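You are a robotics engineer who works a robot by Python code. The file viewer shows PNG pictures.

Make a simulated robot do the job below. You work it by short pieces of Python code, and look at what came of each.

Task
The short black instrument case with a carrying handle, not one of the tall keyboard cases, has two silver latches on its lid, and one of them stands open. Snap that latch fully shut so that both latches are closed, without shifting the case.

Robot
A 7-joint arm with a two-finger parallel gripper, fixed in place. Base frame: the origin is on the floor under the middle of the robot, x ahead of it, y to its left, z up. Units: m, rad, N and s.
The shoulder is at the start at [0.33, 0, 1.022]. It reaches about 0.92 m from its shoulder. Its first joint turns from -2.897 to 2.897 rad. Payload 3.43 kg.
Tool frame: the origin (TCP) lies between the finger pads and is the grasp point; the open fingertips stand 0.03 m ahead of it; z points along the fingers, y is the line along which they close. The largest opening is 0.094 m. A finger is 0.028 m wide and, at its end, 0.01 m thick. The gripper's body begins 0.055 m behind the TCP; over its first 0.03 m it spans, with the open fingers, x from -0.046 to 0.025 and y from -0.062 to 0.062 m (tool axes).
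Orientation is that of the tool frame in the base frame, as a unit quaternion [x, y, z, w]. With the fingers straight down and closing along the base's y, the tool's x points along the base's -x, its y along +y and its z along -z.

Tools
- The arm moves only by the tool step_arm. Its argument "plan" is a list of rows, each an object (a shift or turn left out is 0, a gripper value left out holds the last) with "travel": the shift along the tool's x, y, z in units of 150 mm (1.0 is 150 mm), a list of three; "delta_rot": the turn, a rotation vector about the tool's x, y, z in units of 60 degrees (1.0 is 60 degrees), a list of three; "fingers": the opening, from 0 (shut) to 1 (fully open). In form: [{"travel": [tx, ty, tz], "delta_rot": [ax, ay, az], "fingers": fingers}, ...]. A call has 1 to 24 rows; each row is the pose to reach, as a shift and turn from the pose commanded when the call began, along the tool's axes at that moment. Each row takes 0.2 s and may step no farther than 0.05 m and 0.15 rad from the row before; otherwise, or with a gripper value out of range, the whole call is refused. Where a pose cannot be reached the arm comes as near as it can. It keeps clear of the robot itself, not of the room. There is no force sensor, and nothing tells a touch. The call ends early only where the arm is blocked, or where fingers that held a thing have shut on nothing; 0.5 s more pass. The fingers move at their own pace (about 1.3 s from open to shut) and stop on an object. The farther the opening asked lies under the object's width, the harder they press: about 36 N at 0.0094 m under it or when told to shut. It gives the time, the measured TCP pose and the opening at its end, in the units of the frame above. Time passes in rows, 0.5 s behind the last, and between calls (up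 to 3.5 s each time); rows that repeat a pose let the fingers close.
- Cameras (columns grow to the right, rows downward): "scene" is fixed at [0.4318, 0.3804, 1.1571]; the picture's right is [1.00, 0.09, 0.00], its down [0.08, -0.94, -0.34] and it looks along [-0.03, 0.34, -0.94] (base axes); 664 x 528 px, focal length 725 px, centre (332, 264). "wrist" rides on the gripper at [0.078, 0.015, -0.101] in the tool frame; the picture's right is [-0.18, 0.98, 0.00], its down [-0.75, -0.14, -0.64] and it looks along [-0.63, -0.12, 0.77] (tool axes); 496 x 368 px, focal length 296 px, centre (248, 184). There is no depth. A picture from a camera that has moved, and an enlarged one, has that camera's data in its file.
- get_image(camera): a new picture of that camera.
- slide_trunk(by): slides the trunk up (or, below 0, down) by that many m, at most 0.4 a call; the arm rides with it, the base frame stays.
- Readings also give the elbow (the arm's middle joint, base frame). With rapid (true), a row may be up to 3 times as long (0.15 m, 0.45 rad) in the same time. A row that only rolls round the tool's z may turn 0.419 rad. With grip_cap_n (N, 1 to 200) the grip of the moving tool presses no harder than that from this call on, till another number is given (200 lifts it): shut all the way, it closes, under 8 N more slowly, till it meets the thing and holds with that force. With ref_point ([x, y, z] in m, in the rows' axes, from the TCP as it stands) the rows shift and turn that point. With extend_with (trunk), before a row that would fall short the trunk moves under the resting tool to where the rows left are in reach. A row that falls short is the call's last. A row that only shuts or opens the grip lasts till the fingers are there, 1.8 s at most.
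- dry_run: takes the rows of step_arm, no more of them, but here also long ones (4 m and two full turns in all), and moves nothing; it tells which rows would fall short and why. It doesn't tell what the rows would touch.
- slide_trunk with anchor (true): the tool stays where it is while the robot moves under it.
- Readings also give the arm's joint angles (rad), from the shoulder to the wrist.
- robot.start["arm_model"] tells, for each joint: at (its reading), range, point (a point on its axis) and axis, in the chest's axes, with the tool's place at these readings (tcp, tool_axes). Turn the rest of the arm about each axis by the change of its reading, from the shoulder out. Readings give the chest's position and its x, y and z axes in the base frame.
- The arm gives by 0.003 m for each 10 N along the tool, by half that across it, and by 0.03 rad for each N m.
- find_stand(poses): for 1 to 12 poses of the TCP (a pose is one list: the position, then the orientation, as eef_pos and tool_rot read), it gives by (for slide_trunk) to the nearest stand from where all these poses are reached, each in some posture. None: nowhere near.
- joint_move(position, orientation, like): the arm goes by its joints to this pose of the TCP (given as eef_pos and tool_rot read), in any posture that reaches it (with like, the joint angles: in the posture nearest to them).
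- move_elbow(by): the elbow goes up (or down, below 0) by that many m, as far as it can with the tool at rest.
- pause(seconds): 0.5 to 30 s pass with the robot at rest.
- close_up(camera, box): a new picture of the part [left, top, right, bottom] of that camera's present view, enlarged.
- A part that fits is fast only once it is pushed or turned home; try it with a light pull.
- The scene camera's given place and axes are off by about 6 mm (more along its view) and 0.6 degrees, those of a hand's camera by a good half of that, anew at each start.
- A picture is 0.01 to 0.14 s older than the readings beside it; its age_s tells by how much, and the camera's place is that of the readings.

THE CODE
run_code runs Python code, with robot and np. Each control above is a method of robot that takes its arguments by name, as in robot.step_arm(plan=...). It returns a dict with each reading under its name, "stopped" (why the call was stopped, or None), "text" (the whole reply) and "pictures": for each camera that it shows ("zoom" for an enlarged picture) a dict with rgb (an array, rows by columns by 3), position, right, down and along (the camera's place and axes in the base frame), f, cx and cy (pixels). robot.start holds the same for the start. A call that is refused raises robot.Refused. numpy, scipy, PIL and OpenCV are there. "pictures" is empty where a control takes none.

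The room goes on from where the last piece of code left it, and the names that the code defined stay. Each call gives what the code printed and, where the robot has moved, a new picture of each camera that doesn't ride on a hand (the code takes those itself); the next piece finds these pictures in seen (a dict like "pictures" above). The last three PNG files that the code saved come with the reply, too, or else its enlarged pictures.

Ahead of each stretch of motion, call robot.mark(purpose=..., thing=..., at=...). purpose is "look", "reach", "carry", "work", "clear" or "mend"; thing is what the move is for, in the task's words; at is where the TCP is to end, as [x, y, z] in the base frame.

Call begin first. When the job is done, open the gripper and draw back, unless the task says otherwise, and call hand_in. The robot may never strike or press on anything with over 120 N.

Request:
begin()

```text
The code runs in /workdir/runs/start0.
t: 0.0
eef_pos: [0.0856, 0.4656, 0.6033]
tool_rot: [-0.001, 1.0, -0.001, 0.001]
grip_width: 0.094
joint angles: [-2.051, 0.476, -0.18, 1.524, 0.091, -1.991, 2.248]
elbow: [0.2324, 0.178, 0.7094]
trunk travel left (down, up): [-0.217, 0.393]
chest position: [0.33, 0.0002, 1.0206]
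chest axes: [[1.0, 0.0004, 0.0], [-0.0004, 1.0, -0.0001], [0.0, 0.0001, 1.0]]
at 0 s; pictures: scene
```

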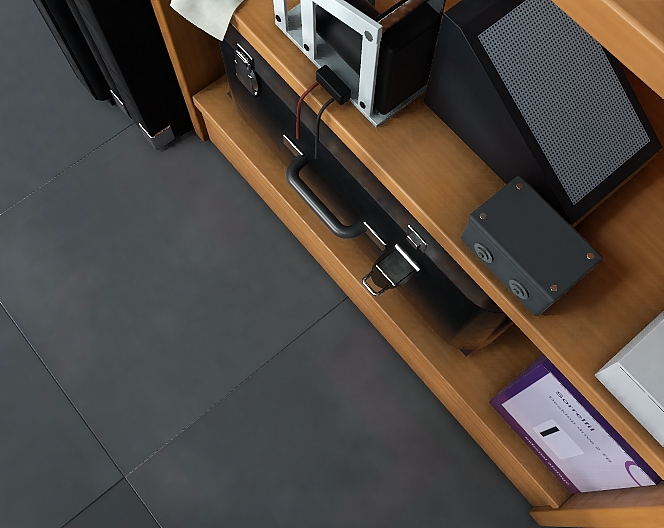

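```python
from PIL import Image
print(robot.start.keys())
for k,v in robot.start.items():
    if k not in('pictures','text'): print(k,v)
p=robot.start['pictures']['scene']
print({k:v for k,v in p.items() if k!='rgb'})
r=robot.close_up(camera='scene',box=[340,200,450,310]); Image.fromarray(r['pictures']['zoom']['rgb']).save('a.png'); z1=r['pictures']['zoom']
print({k:v for k,v in z1.items() if k!='rgb'}, z1['rgb'].shape)
r=robot.close_up(camera='scene',box=[200,15,310,125]); Image.fromarray(r['pictures']['zoom']['rgb']).save('b.png'); z2=r['pictures']['zoom']
r=robot.get_image(camera='wrist'); w0=r['pictures']['wrist']; Image.fromarray(w0['rgb']).save('c.png')
print({k:v for k,v in w0.items() if k!='rgb'})
```

```text
dict_keys(['stopped', 'text', 't', 'eef_pos', 'tool_rot', 'grip_width', 'joint angles', 'elbow', 'trunk travel left (down, up)', 'chest position', 'chest axes', 'pictures', 'arm_model'])
stopped None
t 0.0
eef_pos [0.0856, 0.4656, 0.6033]
tool_rot [-0.001, 1.0, -0.001, 0.001]
grip_width 0.094
joint angles [-2.051, 0.476, -0.18, 1.524, 0.091, -1.991, 2.248]
elbow [0.2324, 0.178, 0.7094]
trunk travel left (down, up) [-0.217, 0.393]
chest position [0.33, 0.0002, 1.0206]
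chest axes [[1.0, 0.0004, 0.0], [-0.0004, 1.0, -0.0001], [0.0, 0.0001, 1.0]]
arm_model {'at': [-2.05076, 0.47578, -0.18064, 1.5235, 0.09006, -1.99107, 2.24798], 'range': [[-2.86234, 2.86234], [-1.15192, 2.16421], [-2.56563, 2.56563], [0.03491, 2.56563], [-2.86234, 2.86234], [-2.00713, 2.00713], [-3.00197, 3.00197]], 'point': [[0.0, -0.0002, 0.1002], [0.0, -0.0001, 0.0002], [-0.0236, 0.0451, -0.0987], [-0.0996, 0.1766, -0.3126], [-0.1668, 0.2655, -0.3038], [-0.2445, 0.4651, -0.2124], [-0.2445, 0.4651, -0.2824]], 'axis': [[0.0, 0.0001, -1.0], [0.887, 0.4618, 0.0001], [-0.2115, 0.4065, -0.8889], [0.7989, 0.5958, 0.0824], [-0.5725, 0.7111, 0.4081], [0.779, 0.627, 0.0002], [0.0001, 0.0002, -1.0]], 'slides': [False, False, False, False, False, False, False], 'tcp': [-0.2445, 0.4652, -0.4174], 'tool_axes': [[-1.0, -0.0005, -0.0001], [-0.0005, 1.0, 0.0002], [0.0001, 0.0002, -1.0]]}
{'position': array([0.4318, 0.3804, 1.1571]), 'right': array([0.996 , 0.0891, 0.    ]), 'down': array([ 0.0839, -0.9377, -0.3373]), 'along': array([-0.0301,  0.336 , -0.9414]), 'f': 725.3, 'cx': 332.0, 'cy': 264.0, 'age_s': 0.032}
{'position': array([0.4318, 0.3804, 1.1571]), 'right': array([0.996 , 0.0891, 0.    ]), 'down': array([ 0.0839, -0.9377, -0.3373]), 'along': array([-0.0301,  0.336 , -0.9414]), 'f': 3481.6, 'cx': 29.6, 'cy': 307.2, 'age_s': 0.032} (528, 664, 3)
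{'position': array([0.0076, 0.4804, 0.7049]), 'right': array([ 0.1841,  0.9829, -0.    ]), 'down': array([ 0.7524, -0.141 ,  0.6434]), 'along': array([ 0.6325, -0.1185, -0.7655]), 'f': 296.0, 'cx': 248.0, 'cy': 184.0, 'age_s': 0.042}
at 0 s; pictures: a.png, b.png, c.png
```

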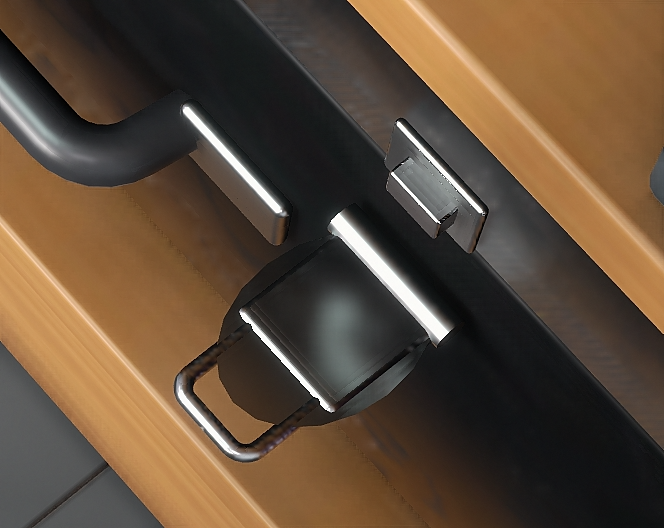

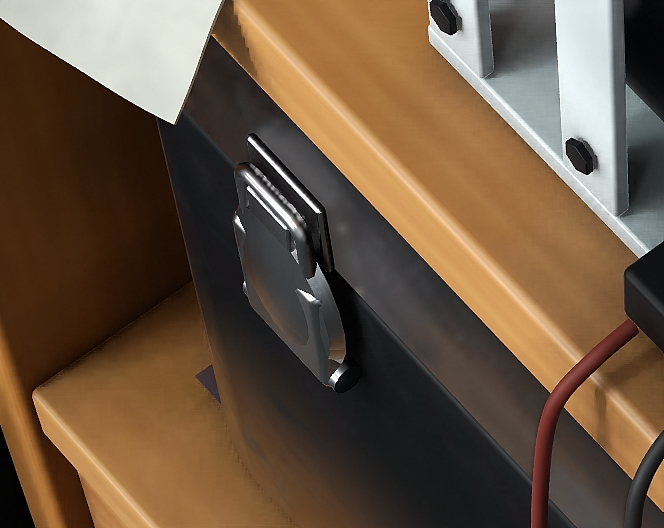

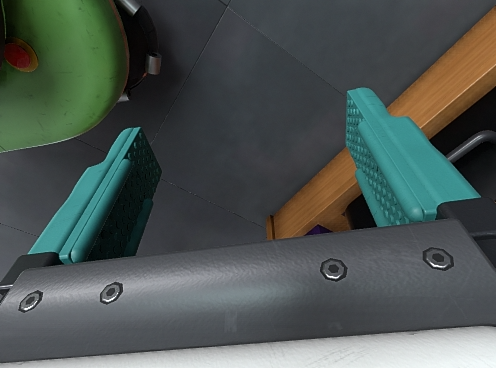

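```python
def zoom(cam,box,name):
    r=robot.close_up(camera=cam,box=box); z=r['pictures']['zoom']; Image.fromarray(z['rgb']).save(name); return z
wz1=zoom('wrist',[372,80,496,172],'a.png')
wz2=zoom('wrist',[250,160,374,252],'b.png')
sz3=zoom('scene',[440,350,664,528],'c.png')
```

```text
at 0 s; pictures: a.png, b.png, c.png
```

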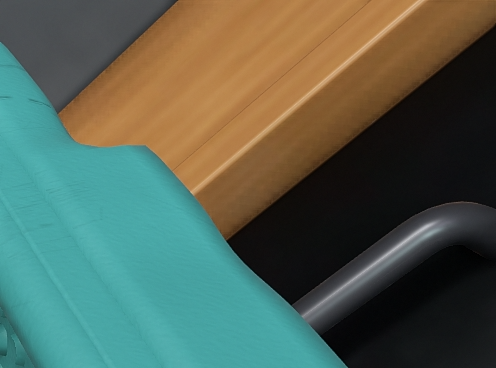

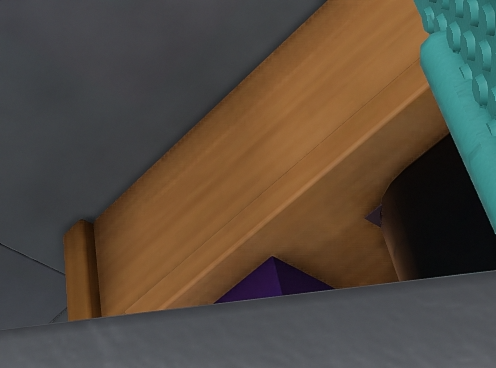

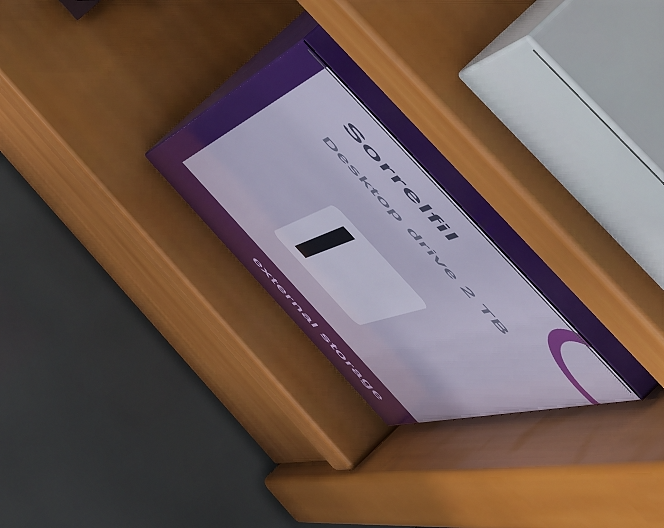

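```python
S=robot.start['pictures']['scene']
def ray(p,u,v):
    d=p['along']+p['right']*(u-p['cx'])/p['f']+p['down']*(v-p['cy'])/p['f']
    return np.array(p['position']),d/np.linalg.norm(d)
def tri(*obs):
    A=np.zeros((3,3));b=np.zeros(3);rs=[]
    for p,u,v in obs:
        o,d=ray(p,u,v);M=np.eye(3)-np.outer(d,d);A+=M;b+=M@o;rs.append((o,M))
    x=np.linalg.solve(A,b)
    return x,[round(float(np.linalg.norm(M@(x-o))),4) for o,M in rs]
def onz(p,u,v,z):
    o,d=ray(p,u,v);return o+d*(z-o[2])/d[2]
def onplane(p,u,v,x0,n):
    o,d=ray(p,u,v);return o+d*((x0-o)@n)/(d@n)
def proj(p,x):
    d=np.array(x)-p['position'];z=d@p['along']
    return np.array([p['cx']+p['f']*(d@p['right'])/z,p['cy']+p['f']*(d@p['down'])/z])
np.set_printoptions(precision=4,suppress=True)
print(tri((wz2,273,256),(sz3,146,154)))
print(tri((wz2,364,217),(sz3,77,19)))
print(tri((wz2,78,220),(sz3,266,480)))
print(onz(wz2,95,222,0),onz(wz2,328,0,0),onz(wz1,178,0,0), onz(sz3,272,460,0),onz(S,210,141,0))
for z in (0.09,0.1):
    a=onz(S,194,97,z);b=onz(sz3,338,466,z);print(a,b,(b-a)/np.linalg.norm(b-a))
a=onz(S,232,24,.4);b=onz(S,664,482,.4);print(a,b,(b-a)/np.linalg.norm(b-a))
sz4=zoom('scene',[265,120,405,260],'a.png')
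sz5=zoom('scene',[400,240,540,370],'b.png')
```

```text
(array([0.6319, 0.5566, 0.1602]), [0.0006, 0.0006])
(array([0.5973, 0.6152, 0.167 ]), [0.0003, 0.0003])
(array([0.723 , 0.4214, 0.0161]), [0.0021, 0.0021])
[0.7444 0.4318 0.    ] [0.5453 0.6285 0.    ] [0.3438 0.8291 0.    ] [0.7306 0.4341 0.    ] [0.1545 1.0086 0.    ]
[0.1366 1.0413 0.09  ] [0.7383 0.43   0.09  ] [ 0.7015 -0.7127  0.    ]
[0.1394 1.0351 0.1   ] [0.7354 0.4295 0.1   ] [ 0.7015 -0.7127  0.    ]
[0.2537 0.9589 0.4   ] [0.7593 0.4493 0.4   ] [ 0.7043 -0.7099 -0.    ]
at 0 s; pictures: a.png, b.png
```

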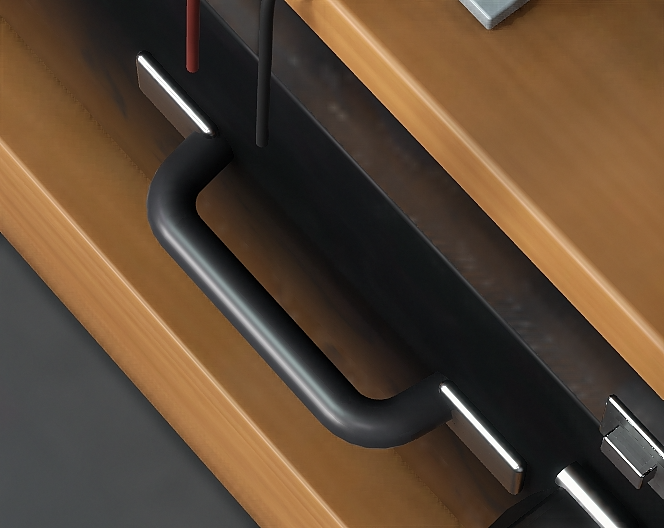

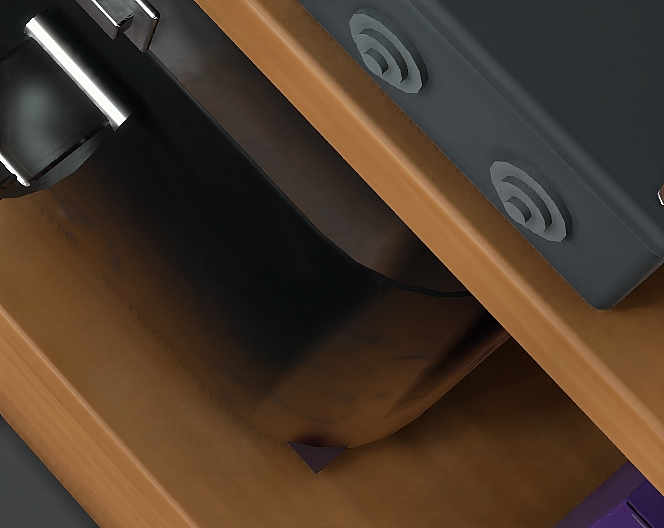

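```python
zs=0.163
# case directions
for (p,a,b) in [(z1,(240,0),(664,455)),(sz4,(144,54),(520,468)),(sz4,(172,222),(338,405))]:
    A=onz(p,*a,.3);B=onz(p,*b,.3);print((B-A)/np.linalg.norm(B-A))
A=onz(z2,252,135,.3);B=onz(z1,401,120,.3);print('keepers',(B-A)/np.linalg.norm(B-A))
U=np.array([0.703,-0.711,0]);U/=np.linalg.norm(U);N=np.array([-U[1],U[0],0]);Z=np.array([0,0,1.])
def sh(x): return np.array([x@U,x@N,x[2]])
print('shelf edge',sh(onz(S,194,97,zs)),sh(onz(sz3,338,466,zs)),sh(onz(wz1,420,2,zs)),sh(onz(wz1,195,193,zs)))
print('case bottom',sh(onz(wz1,230,238,zs)),sh(onz(wz1,495,25,zs)),sh(onz(wz2,448,135,zs)),sh(onz(sz5,130,315,zs)),sh(onz(sz5,230,410,zs)),sh(onz(sz4,80,110,zs)))
print('mat',sh(onz(sz5,317,473,zs)),sh(onz(z2,195,376,zs)))
# handle bar: intersect planes
def plane(p,a,b):
    o,d1=ray(p,*a);o,d2=ray(p,*b);n=np.cross(d1,d2);return o,n/np.linalg.norm(n)
o,n=plane(wz1,(310,318),(425,232))
print('handle',sh(onplane(sz4,185,235,o,n)),sh(onplane(sz4,335,400,o,n)))
```

```text
[ 0.7043 -0.7099  0.    ]
[ 0.7013 -0.7129  0.    ]
[ 0.7073 -0.7069 -0.    ]
keepers [ 0.7056 -0.7086  0.    ]
shelf edge [-0.5981  0.8119  0.163 ] [0.201 0.81  0.163] [-0.4082  0.8082  0.163 ] [-0.2885  0.8101  0.163 ]
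case bottom [-0.2827  0.849   0.163 ] [-0.4224  0.8477  0.163 ] [-0.0957  0.8509  0.163 ] [-0.0996  0.8465  0.163 ] [-0.0523  0.8504  0.163 ] [-0.4495  0.8454  0.163 ]
mat [-0.017   0.8584  0.163 ] [-0.5707  0.8556  0.163 ]
handle [-0.3333  0.8141  0.2706] [-0.2492  0.8141  0.2725]
at 0 s; pictures: none, as the robot has not moved
```

```python
def onN(p,u,v,n): return sh(onplane(p,u,v,N*n,N))
for n in (0.842,0.846,0.85):
    print(n)
    print(' hinge ends',onN(z1,343,214,n),onN(z1,443,337,n))
    print(' closed hinge end',onN(z2,346,377,n))
    print(' keeper plate top',onN(z1,400,119,n),onN(z1,487,211,n),'bot',onN(z1,472,253,n))
    print(' closed keeper top',onN(z2,251,134,n),onN(z2,323,209,n),'bot',onN(z2,331,271,n))
    print(' handle plate',onN(z1,187,103,n),onN(z1,287,212,n),onN(z1,280,245,n))
    print(' seam',onN(z1,240,0,n),onN(z1,664,455,n))
print('upper shelf edge',onN(S,232,24,0.81),onN(S,664,482,0.81),onN(sz5,195,0,.81),onN(sz5,222,0,.81))
```

```text
0.842
 hinge ends [-0.1648  0.842   0.3265] [-0.1252  0.842   0.3186]
 closed hinge end [-0.4456  0.842   0.3246]
 keeper plate top [-0.155   0.842   0.4071] [-0.1249  0.842   0.4077] bot [-0.1251  0.842   0.3797]
 closed keeper top [-0.4732  0.842   0.4039] [-0.4425  0.842   0.4051] bot [-0.4438  0.842   0.3766]
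 handle plate [-0.2241  0.842   0.2917] [-0.183  0.842  0.292] [-0.1832  0.842   0.2667]
 seam [-0.21    0.842   0.3813] [-0.0587  0.842   0.3821]
0.846
 hinge ends [-0.1678  0.846   0.3141] [-0.1276  0.846   0.3061]
 closed hinge end [-0.4527  0.846   0.3122]
 keeper plate top [-0.1578  0.846   0.3959] [-0.1272  0.846   0.3965] bot [-0.1274  0.846   0.3681]
 closed keeper top [-0.4808  0.846   0.3927] [-0.4496  0.846   0.3938] bot [-0.451   0.846   0.3649]
 handle plate [-0.2279  0.846   0.2787] [-0.1862  0.846   0.279 ] [-0.1865  0.846   0.2534]
 seam [-0.2136  0.846   0.3697] [-0.0601  0.846   0.3705]
0.85
 hinge ends [-0.1707  0.85    0.3017] [-0.1299  0.85    0.2935]
 closed hinge end [-0.4599  0.85    0.2997]
 keeper plate top [-0.1607  0.85    0.3847] [-0.1296  0.85    0.3853] bot [-0.1298  0.85    0.3565]
 closed keeper top [-0.4884  0.85    0.3814] [-0.4567  0.85    0.3826] bot [-0.4581  0.85    0.3533]
 handle plate [-0.2318  0.85    0.2658] [-0.1895  0.85    0.2661] [-0.1897  0.85    0.24  ]
 seam [-0.2173  0.85    0.3581] [-0.0615  0.85    0.3589]
upper shelf edge [-0.418   0.81    0.5205] [0.1848 0.81   0.5233] [-0.0981  0.81    0.5231] [-0.0916  0.81    0.5358]
at 0 s; pictures: none, as the robot has not moved
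```

```python
from scipy.spatial.transform import Rotation as R, Slerp
for z in (0.27,0.29,0.31,0.33,0.35):
    print(z,'tip',sh(onz(z1,208,424,z)),'plate end',sh(onz(z1,287,360,z)),'hinge',sh(onz(z1,392,276,z)))
def W(u,n,z): return U*u+N*n+Z*z
def ori(p,mode='side'):
    p=np.radians(p);z=N*np.cos(p)-Z*np.sin(p)
    if mode=='side': x=-U
    elif mode=='under': x=-(N*np.sin(p)+Z*np.cos(p))
    elif mode=='top': x=(N*np.sin(p)+Z*np.cos(p))
    else: x=U
    return R.from_matrix(np.c_[x,np.cross(z,x),z])
cur_p=np.array(robot.start['eef_pos']);cur_R=R.from_quat(robot.start['tool_rot'])
def rows(poses,f=None,p0=None,R0=None):
    p0=cur_p if p0 is None else p0;R0=cur_R if R0 is None else R0
    out=[]
    for i,(p,r) in enumerate(poses):
        d={'travel':(R0.inv().apply(p-p0)/0.15).tolist(),'delta_rot':((R0.inv()*r).as_rotvec()/np.radians(60)).tolist()}
        if f is not None: d['fingers']=f
        out.append(d)
    return out
for mode in ('side','under','top'):
  for p in (10,25):
    r=ori(p,mode);zt=r.apply([0,0,1])
    ps=[W(-0.147,0.73,0.29)-0.03*zt,W(-0.147,0.80,0.28)-0.03*zt,W(-0.147,0.84,0.35)-0.03*zt]
    print(mode,p,robot.dry_run(plan=rows([(q,r) for q in ps]))['text'])
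    print('   ',robot.find_stand(poses=[list(q)+list(r.as_quat()) for q in ps])['text'])
```

```text
0.27 tip [-0.156   0.7926  0.27  ] plate end [-0.1562  0.8208  0.27  ] hinge [-0.1563  0.8585  0.27  ]
0.29 tip [-0.1518  0.7877  0.29  ] plate end [-0.152   0.8152  0.29  ] hinge [-0.152   0.8521  0.29  ]
0.31 tip [-0.1475  0.7828  0.31  ] plate end [-0.1477  0.8096  0.31  ] hinge [-0.1477  0.8457  0.31  ]
0.33 tip [-0.1432  0.7778  0.33  ] plate end [-0.1434  0.8041  0.33  ] hinge [-0.1435  0.8393  0.33  ]
0.35 tip [-0.139   0.7729  0.35  ] plate end [-0.1391  0.7985  0.35  ] hinge [-0.1392  0.8329  0.35  ]
side 10 would fall short: row 1, 2, 3 (row 1: joint 7 at its end (1 is at the shoulder); short by 0.174 m and 0.611 rad; the last pose is in reach with the trunk moved by -0.15 m; with extend_with the robot looks for a place from which the rows are in reach)
    by: None
side 25 would fall short: row 1, 2, 3 (row 1: joint 7 at its end (1 is at the shoulder); short by 0.142 m and 0.419 rad; the last pose is in reach with the trunk moved by -0.2 m; with extend_with the robot looks for a place from which the rows are in reach)
    by: -0.2
under 10 would fall short: row 1, 2, 3 (row 1: the arm is stretched; short by 0.143 m and 0.489 rad; the last pose is in reach with the trunk moved by -0.15 m; with extend_with the robot looks for a place from which the rows are in reach)
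    by: None
under 25 would fall short: row 1, 2, 3 (row 1: the arm is stretched; short by 0.112 m and 0.332 rad; the last pose is in reach with the trunk moved by -0.2 m; with extend_with the robot looks for a place from which the rows are in reach)
    by: -0.2
top 10 would fall short: row 1, 2, 3 (row 1: joint 1, 7 at its end (1 is at the shoulder); short by 0.233 m and 1.309 rad; the last pose is in reach with the trunk moved by -0.15 m; with extend_with the robot looks for a place from which the rows are in reach)
    by: None
top 25 would fall short: row 1, 2, 3 (row 1: the arm is stretched; short by 0.081 m and 0.436 rad; the last pose is in reach with the trunk moved by -0.2 m; with extend_with the robot looks for a place from which the rows are in reach)
    by: -0.2
at 0 s; pictures: scene
```

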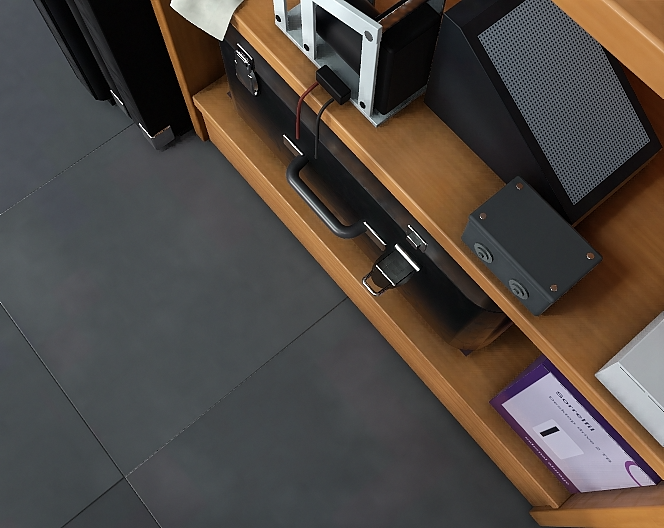

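```python
from scipy.optimize import least_squares
M=robot.start['arm_model'];q0=np.array(M['at']);lim=np.array(M['range']);PT=np.array(M['point']);AX=np.array(M['axis']);AX/=np.linalg.norm(AX,axis=1)[:,None]
T0=np.array(M['tool_axes']).T
def fk(q,cz):
    Rm=np.eye(3);t=np.zeros(3);pts=[]
    for i in range(7):
        pts.append(Rm@PT[i]+t)
        Ri=R.from_rotvec(AX[i]*(q[i]-q0[i])).as_matrix()
        t=t+Rm@(PT[i]-Ri@PT[i]);Rm=Rm@Ri
    c=np.array([0.33,0.0002,cz])
    return Rm@np.array(M['tcp'])+t+c,R.from_matrix(Rm@T0),np.array(pts)+c
def ik(p,r,cz,qs,w=0.003):
    def f(q):
        a,b,_=fk(q,cz);return np.r_[a-p,0.3*(b*r.inv()).as_rotvec(),w*(q-qs)]
    s=least_squares(f,np.clip(qs,lim[:,0]+1e-3,lim[:,1]-1e-3),bounds=(lim[:,0],lim[:,1]))
    return s.x,np.linalg.norm(s.fun[:6])
for dz in (-0.2,):
 for mode in ('side','under','top','other'):
  for p in (15,25,35,45):
   for yaw in (0,15):
    r=R.from_euler('z',yaw,degrees=True)*ori(p,mode);zt=r.apply([0,0,1])
    q=q0.copy();ps=cur_p+Z*dz;pe=W(-0.147,0.73,0.29)-0.03*zt
    sl=Slerp([0,1],R.concatenate([cur_R,r]));em=0
    for s in np.linspace(0,1,9)[1:]:
        q,e=ik(ps+(pe-ps)*s,sl(s),1.0206+dz,q);em=max(em,e)
    q1,e1=ik(W(-0.147,0.80,0.285)-0.03*zt,r,1.0206+dz,q)
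    q2,e2=ik(W(-0.147,0.84,0.35)-0.03*zt,r,1.0206+dz,q1)
    print(mode,p,yaw,'%.4f %.4f %.4f'%(em,e1,e2),q1.round(2),q2.round(2))
```

```text
side 15 0 0.0639 0.0723 0.0449 [-2.04  0.43  0.78  0.92 -1.57 -0.55  3.  ] [-1.9   0.5   0.63  0.89 -1.57 -0.57  3.  ]
side 15 15 0.0417 0.0499 0.0219 [-1.96  0.35  0.7   0.95 -1.57 -0.28  3.  ] [-1.8   0.42  0.55  0.94 -1.57 -0.29  3.  ]
side 25 0 0.0238 0.0336 0.0073 [-2.01  0.51  0.81  0.81 -1.57 -0.56  3.  ] [-1.88  0.59  0.68  0.77 -1.58 -0.59  3.  ]
side 25 15 0.0010 0.0078 0.0001 [-1.89  0.41  0.64  0.83 -1.55 -0.32  3.  ] [-1.87  0.5   0.65  0.92 -1.22 -0.36  2.6 ]
side 35 0 0.0001 0.0007 0.0000 [-1.76  0.53  0.3   0.69 -1.21 -0.72  3.  ] [-1.75  0.6   0.35  0.8  -1.08 -0.77  2.75]
side 35 15 0.0000 0.0000 0.0000 [-1.55  0.4  -0.06  0.91 -0.83 -0.61  2.67] [-1.51  0.47 -0.06  1.03 -0.64 -0.72  2.42]
side 45 0 0.0000 0.0000 0.0000 [-1.56  0.55 -0.13  0.78 -0.69 -0.92  2.8 ] [-1.53  0.63 -0.1   0.85 -0.61 -1.    2.63]
side 45 15 0.0000 0.0000 0.0000 [-1.54  0.46 -0.06  0.96 -0.52 -0.79  2.39] [-1.5   0.55 -0.05  1.03 -0.42 -0.91  2.23]
under 15 0 0.0000 0.0001 0.0001 [-1.43  0.61 -0.72  0.32 -1.27 -0.92  2.25] [-1.32  0.59 -0.66  0.61 -1.21 -0.89  1.95]
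under 15 15 0.0001 0.0001 0.0001 [-1.22  0.43 -0.57  0.64 -1.68 -0.59  2.17] [-1.21  0.44 -0.48  0.82 -1.45 -0.52  1.83]
under 25 0 0.0000 0.0001 0.0000 [-1.39  0.53 -0.6   0.59 -1.07 -0.87  1.87] [-1.34  0.56 -0.55  0.76 -0.96 -0.89  1.62]
under 25 15 0.0000 0.0000 0.0001 [-1.3   0.39 -0.43  0.8  -1.22 -0.54  1.64] [-1.28  0.43 -0.41  0.95 -0.93 -0.59  1.29]
under 35 0 0.0000 0.0000 0.0000 [-1.4   0.52 -0.51  0.73 -0.8  -0.89  1.56] [-1.37  0.58 -0.47  0.85 -0.69 -0.96  1.35]
under 35 15 0.0000 0.0000 0.0000 [-1.35  0.4  -0.39  0.92 -0.75 -0.66  1.18] [-1.32  0.47 -0.38  1.04 -0.56 -0.76  0.95]
under 45 0 0.0000 0.0000 0.0000 [-1.41  0.56 -0.46  0.81 -0.54 -0.97  1.31] [-1.38  0.63 -0.43  0.88 -0.46 -1.06  1.15]
under 45 15 0.0000 0.0000 0.0000 [-1.36  0.46 -0.39  0.98 -0.44 -0.83  0.92] [-1.32  0.55 -0.37  1.05 -0.33 -0.95  0.77]
top 15 0 0.0180 0.0001 0.0000 [-1.91  0.96  1.91  0.43 -0.54  0.67  2.38] [-1.97  1.09  1.94  0.69 -0.6   0.49  2.39]
top 15 15 0.0038 0.0001 0.0000 [-2.13  0.73  1.44  0.82 -0.2   0.24  2.56] [-2.12  0.82  1.45  0.98 -0.27  0.06  2.56]
top 25 0 0.0028 0.0001 0.0000 [-1.93  1.12  2.19  0.64 -0.73  0.47  2.34] [-1.92  1.26  2.19  0.79 -0.78  0.35  2.31]
top 25 15 0.0003 0.0000 0.0000 [-2.13  0.89  1.72  0.87 -0.69  0.09  2.76] [-2.11  0.95  1.62  0.98 -0.71 -0.08  2.78]
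top 35 0 0.0002 0.0001 0.0000 [-1.85  1.26  2.4   0.73 -0.82  0.34  2.18] [-1.8   1.41  2.44  0.83 -0.85  0.28  2.08]
top 35 15 0.0002 0.0001 0.0000 [-2.08  1.03  1.88  0.89 -1.01 -0.05  2.85] [-2.06  1.09  1.76  0.98 -0.96 -0.21  2.82]
top 45 0 0.0061 0.0001 0.0001 [-1.73  1.37  2.57  0.79 -0.64  0.25  1.78] [-1.68  1.51  2.57  0.88 -0.47  0.21  1.51]
top 45 15 0.0002 0.0009 0.0000 [-1.99  1.15  2.07  0.86 -1.42 -0.15  3.  ] [-1.95  1.27  2.03  0.91 -1.41 -0.25  2.91]
other 15 0 0.0002 0.0001 0.0001 [-1.42  0.62 -0.79  0.33 -1.21 -0.93  0.68] [-1.29  0.59 -0.73  0.61 -1.16 -0.91  0.38]
other 15 15 0.0001 0.0001 0.0001 [-1.14  0.45 -0.76  0.64 -1.55 -0.63  0.6 ] [-1.11  0.46 -0.69  0.82 -1.35 -0.57  0.27]
other 25 0 0.0002 0.0001 0.0000 [-1.35  0.54 -0.7   0.6  -1.   -0.89  0.31] [-1.3   0.57 -0.65  0.77 -0.9  -0.91  0.06]
other 25 15 0.0001 0.0000 0.0001 [-1.18  0.41 -0.66  0.81 -1.13 -0.59  0.11] [-1.16  0.46 -0.64  0.96 -0.87 -0.64 -0.21]
other 35 0 0.0002 0.0000 0.0000 [-1.33  0.54 -0.69  0.75 -0.71 -0.93  0.02] [-1.29  0.6  -0.65  0.87 -0.61 -0.99 -0.18]
other 35 15 0.0001 0.0000 0.0000 [-1.17  0.43 -0.71  0.94 -0.67 -0.71 -0.29] [-1.14  0.5  -0.69  1.05 -0.49 -0.81 -0.5 ]
other 45 0 0.0001 0.0000 0.0000 [-1.27  0.58 -0.76  0.83 -0.4  -1.02 -0.18] [-1.24  0.66 -0.72  0.91 -0.32 -1.1  -0.33]
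other 45 15 0.0000 0.0000 0.0000 [-1.1   0.51 -0.87  1.01 -0.3  -0.88 -0.48] [-1.07  0.6  -0.84  1.09 -0.18 -0.99 -0.61]
at 0 s; pictures: none, as the robot has not moved
```

```python
RT=ori(25,'under');zt=RT.apply([0,0,1]);xt=RT.apply([1,0,0])
pre=W(-0.147,0.745,0.275)-0.03*zt
robot.mark(purpose='reach',thing='open latch of the instrument case',at=pre.tolist())
r=robot.slide_trunk(by=-0.2);print(r['text'])
cur_p=np.array(r['eef_pos']);cur_R=R.from_quat(r['tool_rot'])
sl=Slerp([0,1],R.concatenate([cur_R,RT]))
n=13;ss=[(1-np.cos(np.pi*k/n))/2 for k in range(1,n+1)]
plan=rows([(cur_p+(pre-cur_p)*s,sl(s)) for s in ss],f=0.15)
d=robot.dry_run(plan=plan);print(d['text'])
if 'would fall short' not in d['text']:
    r=robot.step_arm(plan=plan);print(r['text'])
    cur_p=pre.copy();cur_R=RT
    print(sh(np.array(r['eef_pos'])),sh(pre),(R.from_quat(r['tool_rot'])*RT.inv()).as_rotvec())
    r1=r
    w1=robot.get_image(camera='wrist')['pictures']['wrist'];Image.fromarray(w1['rgb']).save('a.png')
```

```text
t: 3.0
eef_pos: [0.0852, 0.4648, 0.4035]
tool_rot: [-0.001, 1.0, -0.001, 0.001]
grip_width: 0.094
joint angles: [-2.054, 0.476, -0.176, 1.524, 0.089, -1.993, 2.246]
elbow: [0.2286, 0.1792, 0.5113]
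trunk travel left (down, up): [-0.017, 0.593]
chest position: [0.3291, 0.0002, 0.8217]
chest axes: [[1.0, 0.0, 0.0], [0.0, 1.0, -0.0001], [0.0, 0.0001, 1.0]]
every row is in reach
Traceback (most recent call last):
  File "code8", line 12, in <module>
    r=robot.step_arm(plan=plan);print(r['text'])
Refused: row 6 steps farther than a row can; nothing moved
at 3 s; pictures: scene
```

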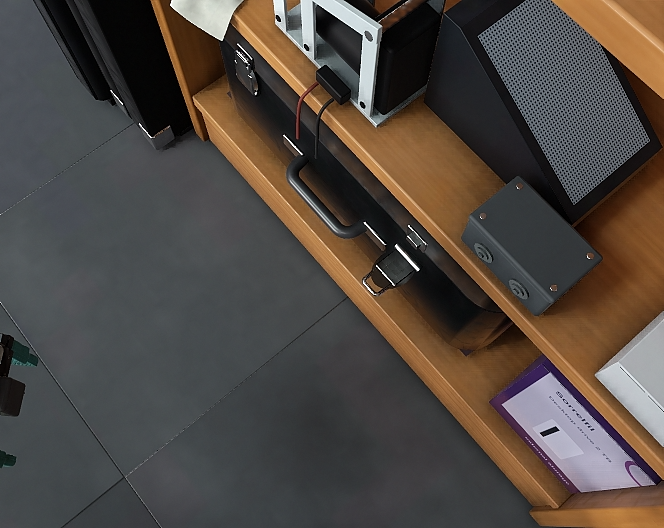

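```python
w0b=robot.get_image(camera='wrist')['pictures']['wrist'];Image.fromarray(w0b['rgb']).save('b.png')
print((cur_R.inv()*RT).magnitude(),np.linalg.norm(pre-cur_p))
n=16;ss=[(1-np.cos(np.pi*k/n))/2 for k in range(1,n+1)]
plan=rows([(cur_p+(pre-cur_p)*s,sl(s)) for s in ss],f=0.15)
r=robot.step_arm(plan=plan);print(r['text'])
cur_p=pre.copy();cur_R=RT
print(sh(np.array(r['eef_pos'])),sh(pre),(R.from_quat(r['tool_rot'])*RT.inv()).as_rotvec())
r1=r
w1=robot.get_image(camera='wrist')['pictures']['wrist'];Image.fromarray(w1['rgb']).save('a.png')
```

```text
1.34997702745197 0.3713177589789469
t: 6.5
eef_pos: [0.408, 0.6103, 0.2872]
tool_rot: [-0.319, 0.781, 0.207, 0.495]
grip_width: 0.0144
joint angles: [-1.395, 0.41, -0.621, 0.77, -1.068, -0.965, 1.84]
elbow: [0.3399, 0.18, 0.4924]
joints allow a turn about the tool's z of: [1.047, -4.887]
trunk travel left (down, up): [-0.017, 0.593]
chest position: [0.3292, 0.0002, 0.8216]
chest axes: [[1.0, 0.0, -0.0001], [0.0, 1.0, -0.0001], [0.0001, 0.0001, 1.0]]
[-0.1471  0.7192  0.2872] [-0.147   0.7178  0.2877] [0.0043 0.0064 0.0006]
at 7 s; pictures: scene, b.png, a.png
```

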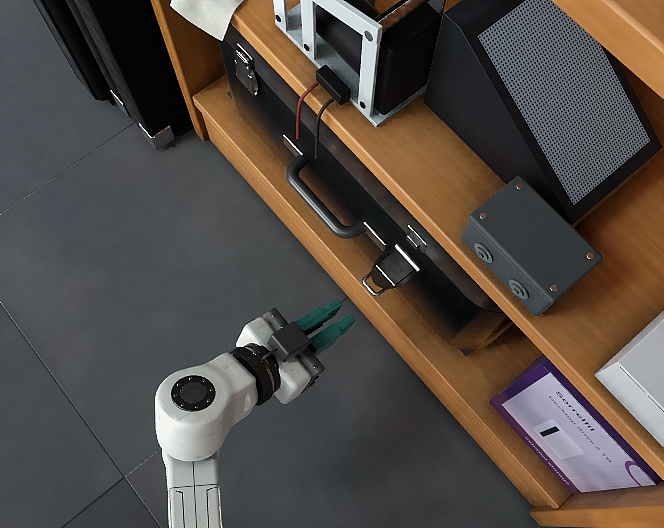

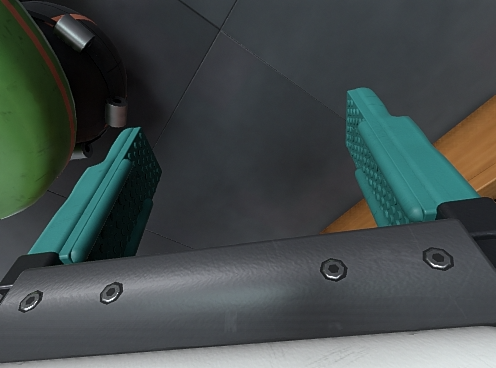

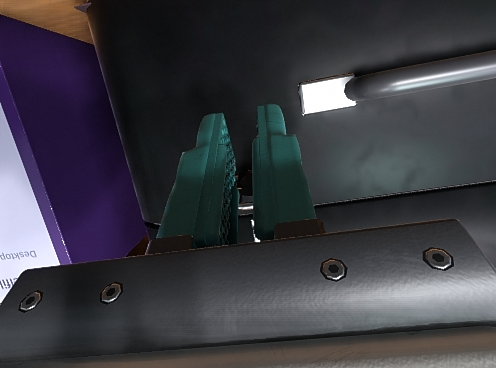

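```python
wa=zoom('wrist',[190,160,310,250],'a.png')
wb=zoom('wrist',[270,50,390,140],'b.png')
sa=zoom('scene',[295,225,435,355],'c.png')
```

```text
at 7 s; pictures: a.png, b.png, c.png
```

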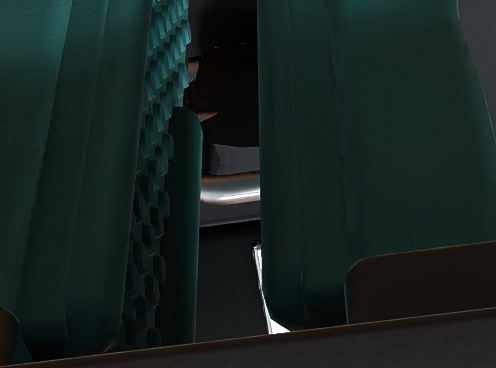

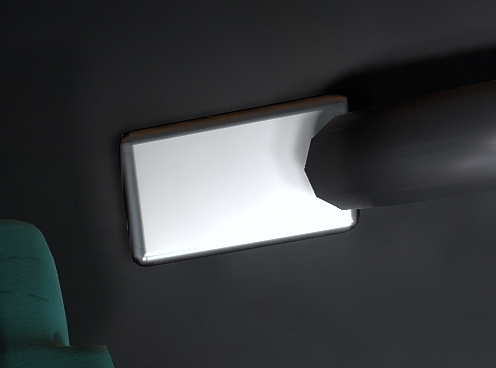

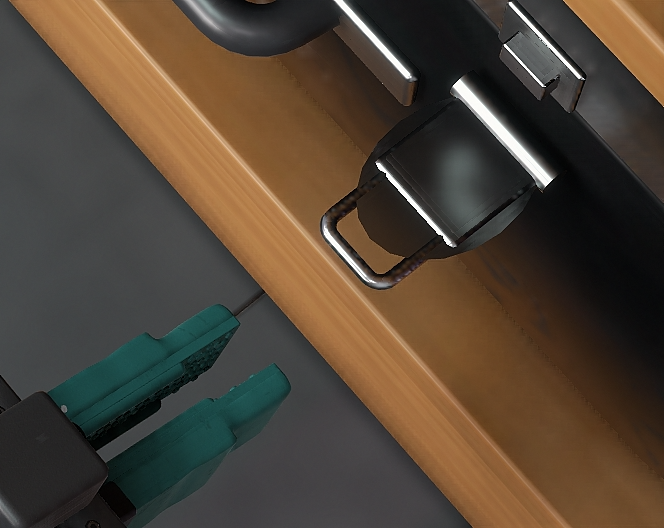

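```python
import cv2
for o in [((wb,139,262),(z1,286,214)),((wb,125,137),(z1,279,244))]:
    x,e=tri(*o);print(sh(x),e)
o,n=plane(wa,(215,190),(258,185));print('tip',sh(onplane(z1,208,424,o,n)),sh(onplane(z1,183,390,o,n)),sh(onplane(z1,246,452,o,n)))
print('loop corner in wrist',onN(wa,205,188,.785))
o,n=plane(wa,(200,226),(260,219));print('seam',sh(onplane(z1,500,280,o,n)))
print('keeper corner',tri((wa,253,247),(z1,471,252)),sh(tri((wa,253,247),(z1,471,252))[0]))
o,n=plane(w1,(315,206),(495,186));print('seam',sh(onplane(z1,240,0,o,n)))
def overlay(p,r,name,sc=1):
    im=p['rgb'].copy();P=np.array(r['eef_pos']);Rr=R.from_quat(r['tool_rot']);g=r['grip_width']/2
    for s in(-1,1):
        for hw,c in((0.014,(255,0,0)),(0.008,(255,255,0))):
            pts=[proj(p,P+Rr.apply([x,s*y,0.03])) for x,y in[(-hw,g),(-hw,g+.01),(hw,g+.01),(hw,g)]]
            cv2.polylines(im,[np.round(pts).astype(np.int32)],True,c,1)
    Image.fromarray(im).save(name)
sb=zoom('scene',[290,270,400,360],'a.png');overlay(sb,r1,'a.png')
wc=zoom('wrist',[180,90,310,190],'b.png');overlay(wc,r1,'b.png')
overlay(w0,robot.start,'c.png')
```

```text
[-0.1869  0.8473  0.273 ] [0.0005, 0.0005]
[-0.1873  0.8473  0.2488] [0.0006, 0.0006]
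tip [-0.1449  0.7798  0.3221] [-0.1557  0.7806  0.3227] [-0.1331  0.7822  0.3227]
loop corner in wrist [-0.1304  0.785   0.323 ]
seam [-0.1207  0.8514  0.3539]
keeper corner (array([0.5131, 0.6882, 0.3597]), [0.0008, 0.0008]) [-0.1287  0.8488  0.3597]
seam [-0.218   0.8509  0.3556]
at 7 s; pictures: a.png, b.png, c.png
```

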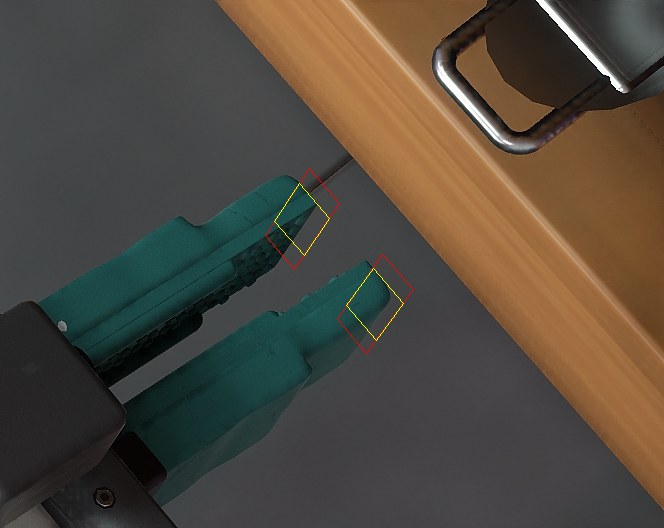

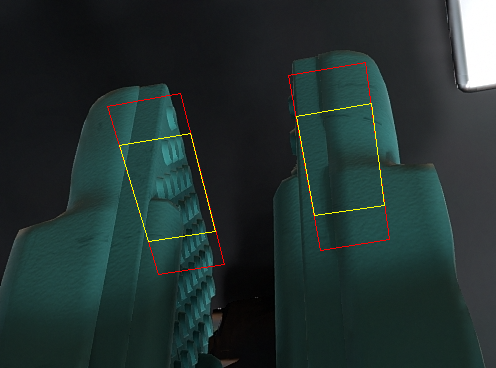

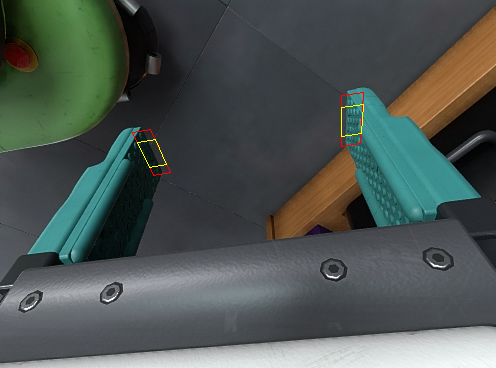

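```python
H=np.array([0.848,0.314]);uc=-0.144;Ct=np.array([-0.014,0,0.03])
def tcp_for(c): return W(uc,c[0],c[1])-RT.apply(Ct)
def arc(th,r=0.052,t=0.004):
    th=np.radians(th);return H+r*np.array([-np.cos(th),np.sin(th)])+t*np.array([-np.sin(th),-np.cos(th)])
def corner(r): return sh(np.array(r['eef_pos'])+R.from_quat(r['tool_rot']).apply(Ct))
print(corner(r1))
cs=[(0.758,0.288),(0.770,0.290),(0.783,0.294),(0.792,0.301)]+[arc(t) for t in (0,9,18,27,36,45,53,60,66)]
ps=[tcp_for(c) for c in cs]
plan=rows([(p,RT) for p in ps])
print(robot.dry_run(plan=plan)['text'])
robot.mark(purpose='work',thing='open latch of the instrument case',at=ps[-1].tolist())
r2=robot.step_arm(plan=plan);print(r2['text']);cur_p=ps[-1]
print(corner(r2),cs[-1])
w2=robot.get_image(camera='wrist')['pictures']['wrist'];Image.fromarray(w2['rgb']).save('a.png')
wd=zoom('wrist',[180,40,320,200],'b.png')
sc=zoom('scene',[340,200,450,310],'c.png')
```

```text
[-0.1471  0.7523  0.2872]
every row is in reach
t: 9.6
eef_pos: [0.4605, 0.6585, 0.3596]
tool_rot: [-0.318, 0.78, 0.204, 0.498]
grip_width: 0.0144
joint angles: [-1.328, 0.497, -0.569, 0.859, -0.958, -0.932, 1.6]
elbow: [0.3591, 0.2025, 0.513]
joints allow a turn about the tool's z of: [1.396, -5.411]
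trunk travel left (down, up): [-0.017, 0.593]
chest position: [0.3292, 0.0002, 0.8216]
chest axes: [[1.0, 0.0, -0.0001], [0.0, 1.0, -0.0002], [0.0001, 0.0002, 1.0]]
[-0.1443  0.8236  0.3597] [0.8232 0.3599]
at 10 s; pictures: scene, a.png, b.png, c.png
```

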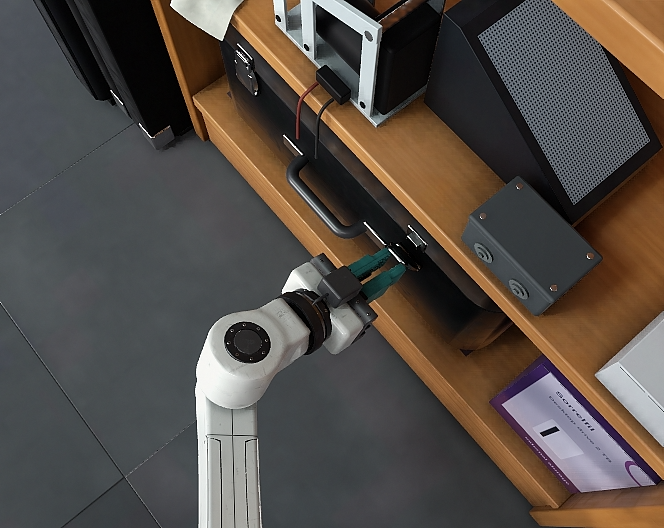

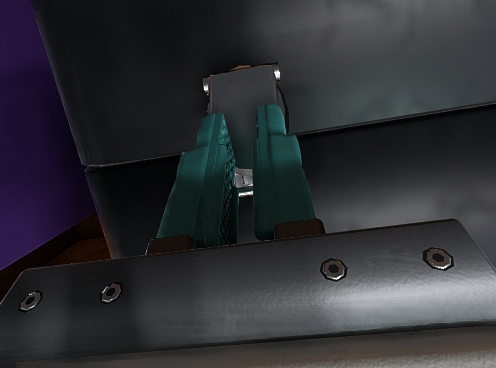

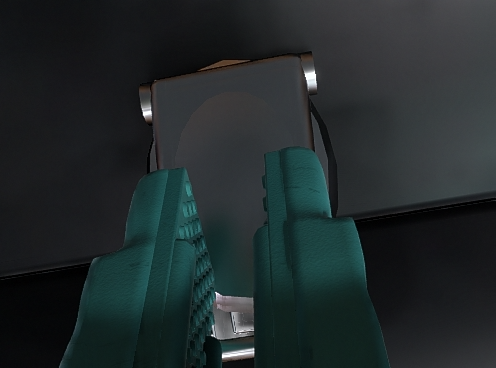

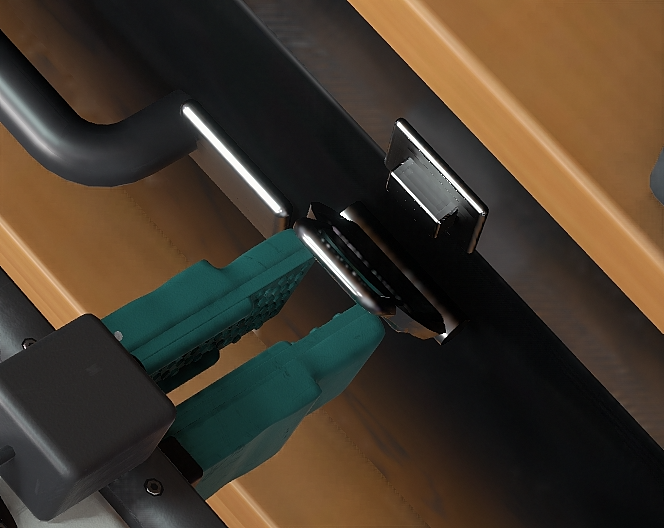

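```python
o,n=plane(wd,(222,356),(254,352));tip=sh(onplane(sc,338,268,o,n));print('tip now',tip)
o,n=plane(wd,(143,103),(313,73));print('hinge',sh(onplane(z1,392,276,o,n)),sh(onplane(z2,346,377,o,n)))
print('hinge ends',onN(wd,140,103,.846),onN(wd,315,73,.846))
o,n=plane(wd,(0,277),(495,200));print('seam',sh(onplane(z1,500,280,o,n)),'wrist stereo',sh(onplane(w1,320,205.5,o,n)),sh(onplane(wa,230,222.5,o,n)))
ze=zoom('scene',[222,38,278,102],'a.png')
for z in (0.374,0.378,0.382): print(sh(onz(z2,273,196,z)))
```

```text
tip now [-0.1436  0.8163  0.3749]
hinge [-0.1468  0.8443  0.3145] [-0.4495  0.8442  0.3178]
hinge ends [-0.1209  0.846   0.314 ] [-0.1656  0.846   0.3146]
seam [-0.1208  0.8518  0.3529] wrist stereo [-0.1905  0.8437  0.3523] [-0.124   0.8469  0.3524]
[-0.4739  0.8453  0.374 ]
[-0.4713  0.8439  0.378 ]
[-0.4687  0.8425  0.382 ]
at 10 s; pictures: a.png
```

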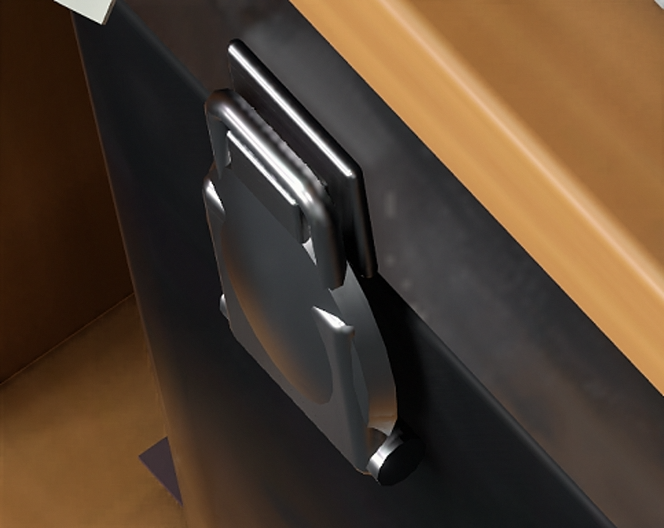

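```python
cs=[(0.8275,0.3615),(0.8325,0.363),(0.837,0.364),(0.8405,0.3643),(0.8428,0.3645),(0.844,0.3645)]
ps=[tcp_for(c) for c in cs]
robot.mark(purpose='work',thing='open latch of the instrument case',at=ps[-1].tolist())
r3=robot.step_arm(plan=rows([(p,RT) for p in ps]));print(r3['text']);cur_p=ps[-1]
print(corner(r3),cs[-1])
we=zoom('wrist',[180,40,320,210],'a.png')
sd=zoom('scene',[340,200,450,310],'b.png')
se=zoom('scene',[380,215,440,275],'c.png')
```

```text
t: 11.4
eef_pos: [0.4767, 0.672, 0.3638]
tool_rot: [-0.32, 0.78, 0.205, 0.498]
grip_width: 0.0143
joint angles: [-1.323, 0.546, -0.567, 0.791, -0.949, -0.899, 1.611]
elbow: [0.3644, 0.2173, 0.5195]
joints allow a turn about the tool's z of: [1.396, -5.411]
trunk travel left (down, up): [-0.017, 0.593]
chest position: [0.3291, 0.0002, 0.8217]
chest axes: [[1.0, -0.0001, -0.0001], [0.0001, 1.0, -0.0001], [0.0001, 0.0001, 1.0]]
[-0.1427  0.8446  0.3639] (0.844, 0.3645)
at 11 s; pictures: scene, a.png, b.png, c.png
```

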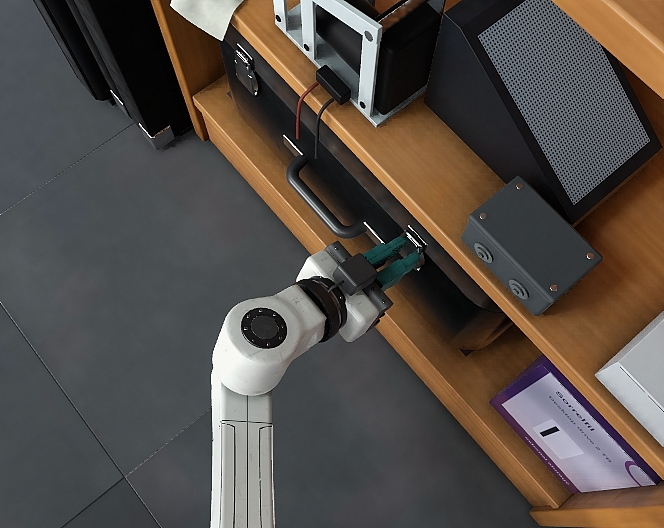

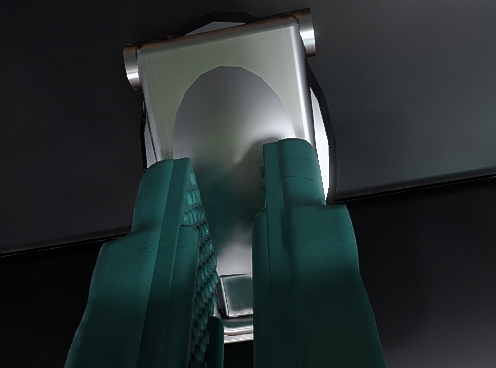

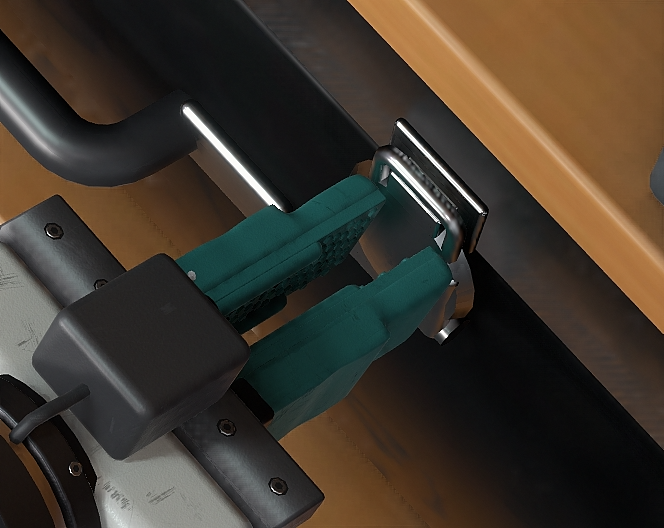

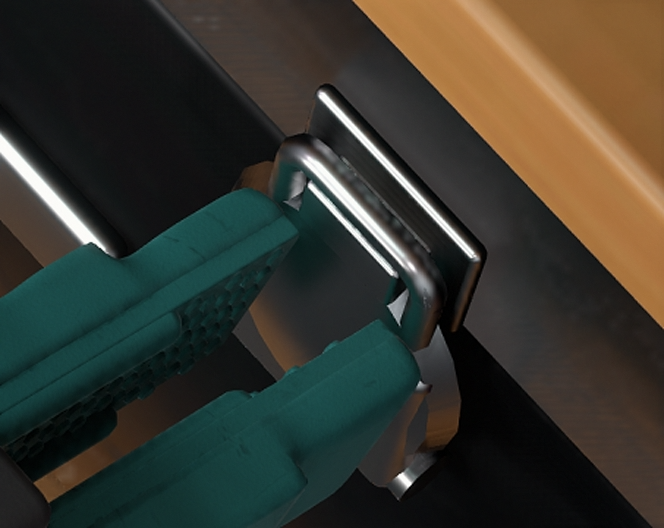

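```python
def rect(p,u0,n=0.844):
    us=u0+np.linspace(-.03,.03,300);zz=np.linspace(.415,.295,600)
    uu,z_=np.meshgrid(us,zz);X=uu[...,None]*U+n*N+z_[...,None]*Z-p['position']
    d=X@p['along'];mx=p['cx']+p['f']*(X@p['right'])/d;my=p['cy']+p['f']*(X@p['down'])/d
    return cv2.remap(p['rgb'],mx.astype('f4'),my.astype('f4'),cv2.INTER_LINEAR)
zf=robot.close_up(camera='scene',box=[200,15,310,125])['pictures']['zoom']
Image.fromarray(np.hstack([rect(zf,-0.468),rect(sd,-0.143)])).save('a.png')
for a,b,sl_ in((z1,sd,np.s_[60:190,120:300]),(z2,zf,np.s_[100:420,200:400])):
    print(cv2.phaseCorrelate(a['rgb'][sl_].mean(2),b['rgb'][sl_].mean(2)))
```

```text
((0.2081098994473507, 0.5821378958667225), 0.9492648130954744)
((0.0005413604009447681, 0.02163242537508836), 0.979450372219301)
at 11 s; pictures: a.png
```

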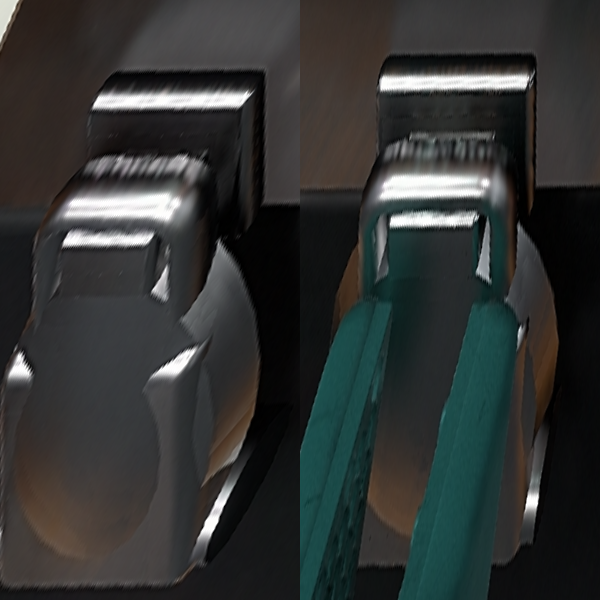

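```python
ds=[0.006,0.02,0.042,0.068,0.093,0.113,0.125,0.13]
ps=[cur_p-N*d+Z*d*0.2 for d in ds]
plan=rows([(p,RT) for p in ps])
for row in plan[2:]: row['fingers']=1.0
print(robot.dry_run(plan=plan)['text'])
robot.mark(purpose='clear',thing='latch of the instrument case',at=ps[-1].tolist())
r4=robot.step_arm(plan=plan);print(r4['text']);cur_p=ps[-1]
w4=robot.get_image(camera='wrist')['pictures']['wrist'];Image.fromarray(w4['rgb']).save('a.png')
sg=zoom('scene',[340,200,450,310],'b.png')
zg=robot.close_up(camera='scene',box=[200,15,310,125])['pictures']['zoom']
Image.fromarray(np.hstack([rect(zg,-0.468),rect(sg,-0.143),rect(sd,-0.143)])).save('c.png')
for a,b,sl_ in((z1,sg,np.s_[60:190,120:300]),(z2,zg,np.s_[100:420,200:400])):
    print(cv2.phaseCorrelate(a['rgb'][sl_].mean(2),b['rgb'][sl_].mean(2)))
```

```text
every row is in reach
t: 13.3
eef_pos: [0.3838, 0.5804, 0.3901]
tool_rot: [-0.319, 0.782, 0.205, 0.494]
grip_width: 0.094
joint angles: [-1.37, 0.269, -0.583, 1.297, -0.965, -1.171, 1.435]
elbow: [0.3336, 0.1296, 0.4694]
joints allow a turn about the tool's z of: [1.571, -4.538]
trunk travel left (down, up): [-0.017, 0.593]
chest position: [0.3292, 0.0002, 0.8216]
chest axes: [[1.0, 0.0, -0.0001], [0.0, 1.0, -0.0001], [0.0001, 0.0001, 1.0]]
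((0.20866938556888215, 0.576176835183972), 0.9625846227417459)
((0.019485179569514344, 0.030326516946360016), 0.9824321976394815)
at 13 s; pictures: scene, a.png, b.png, c.png
```

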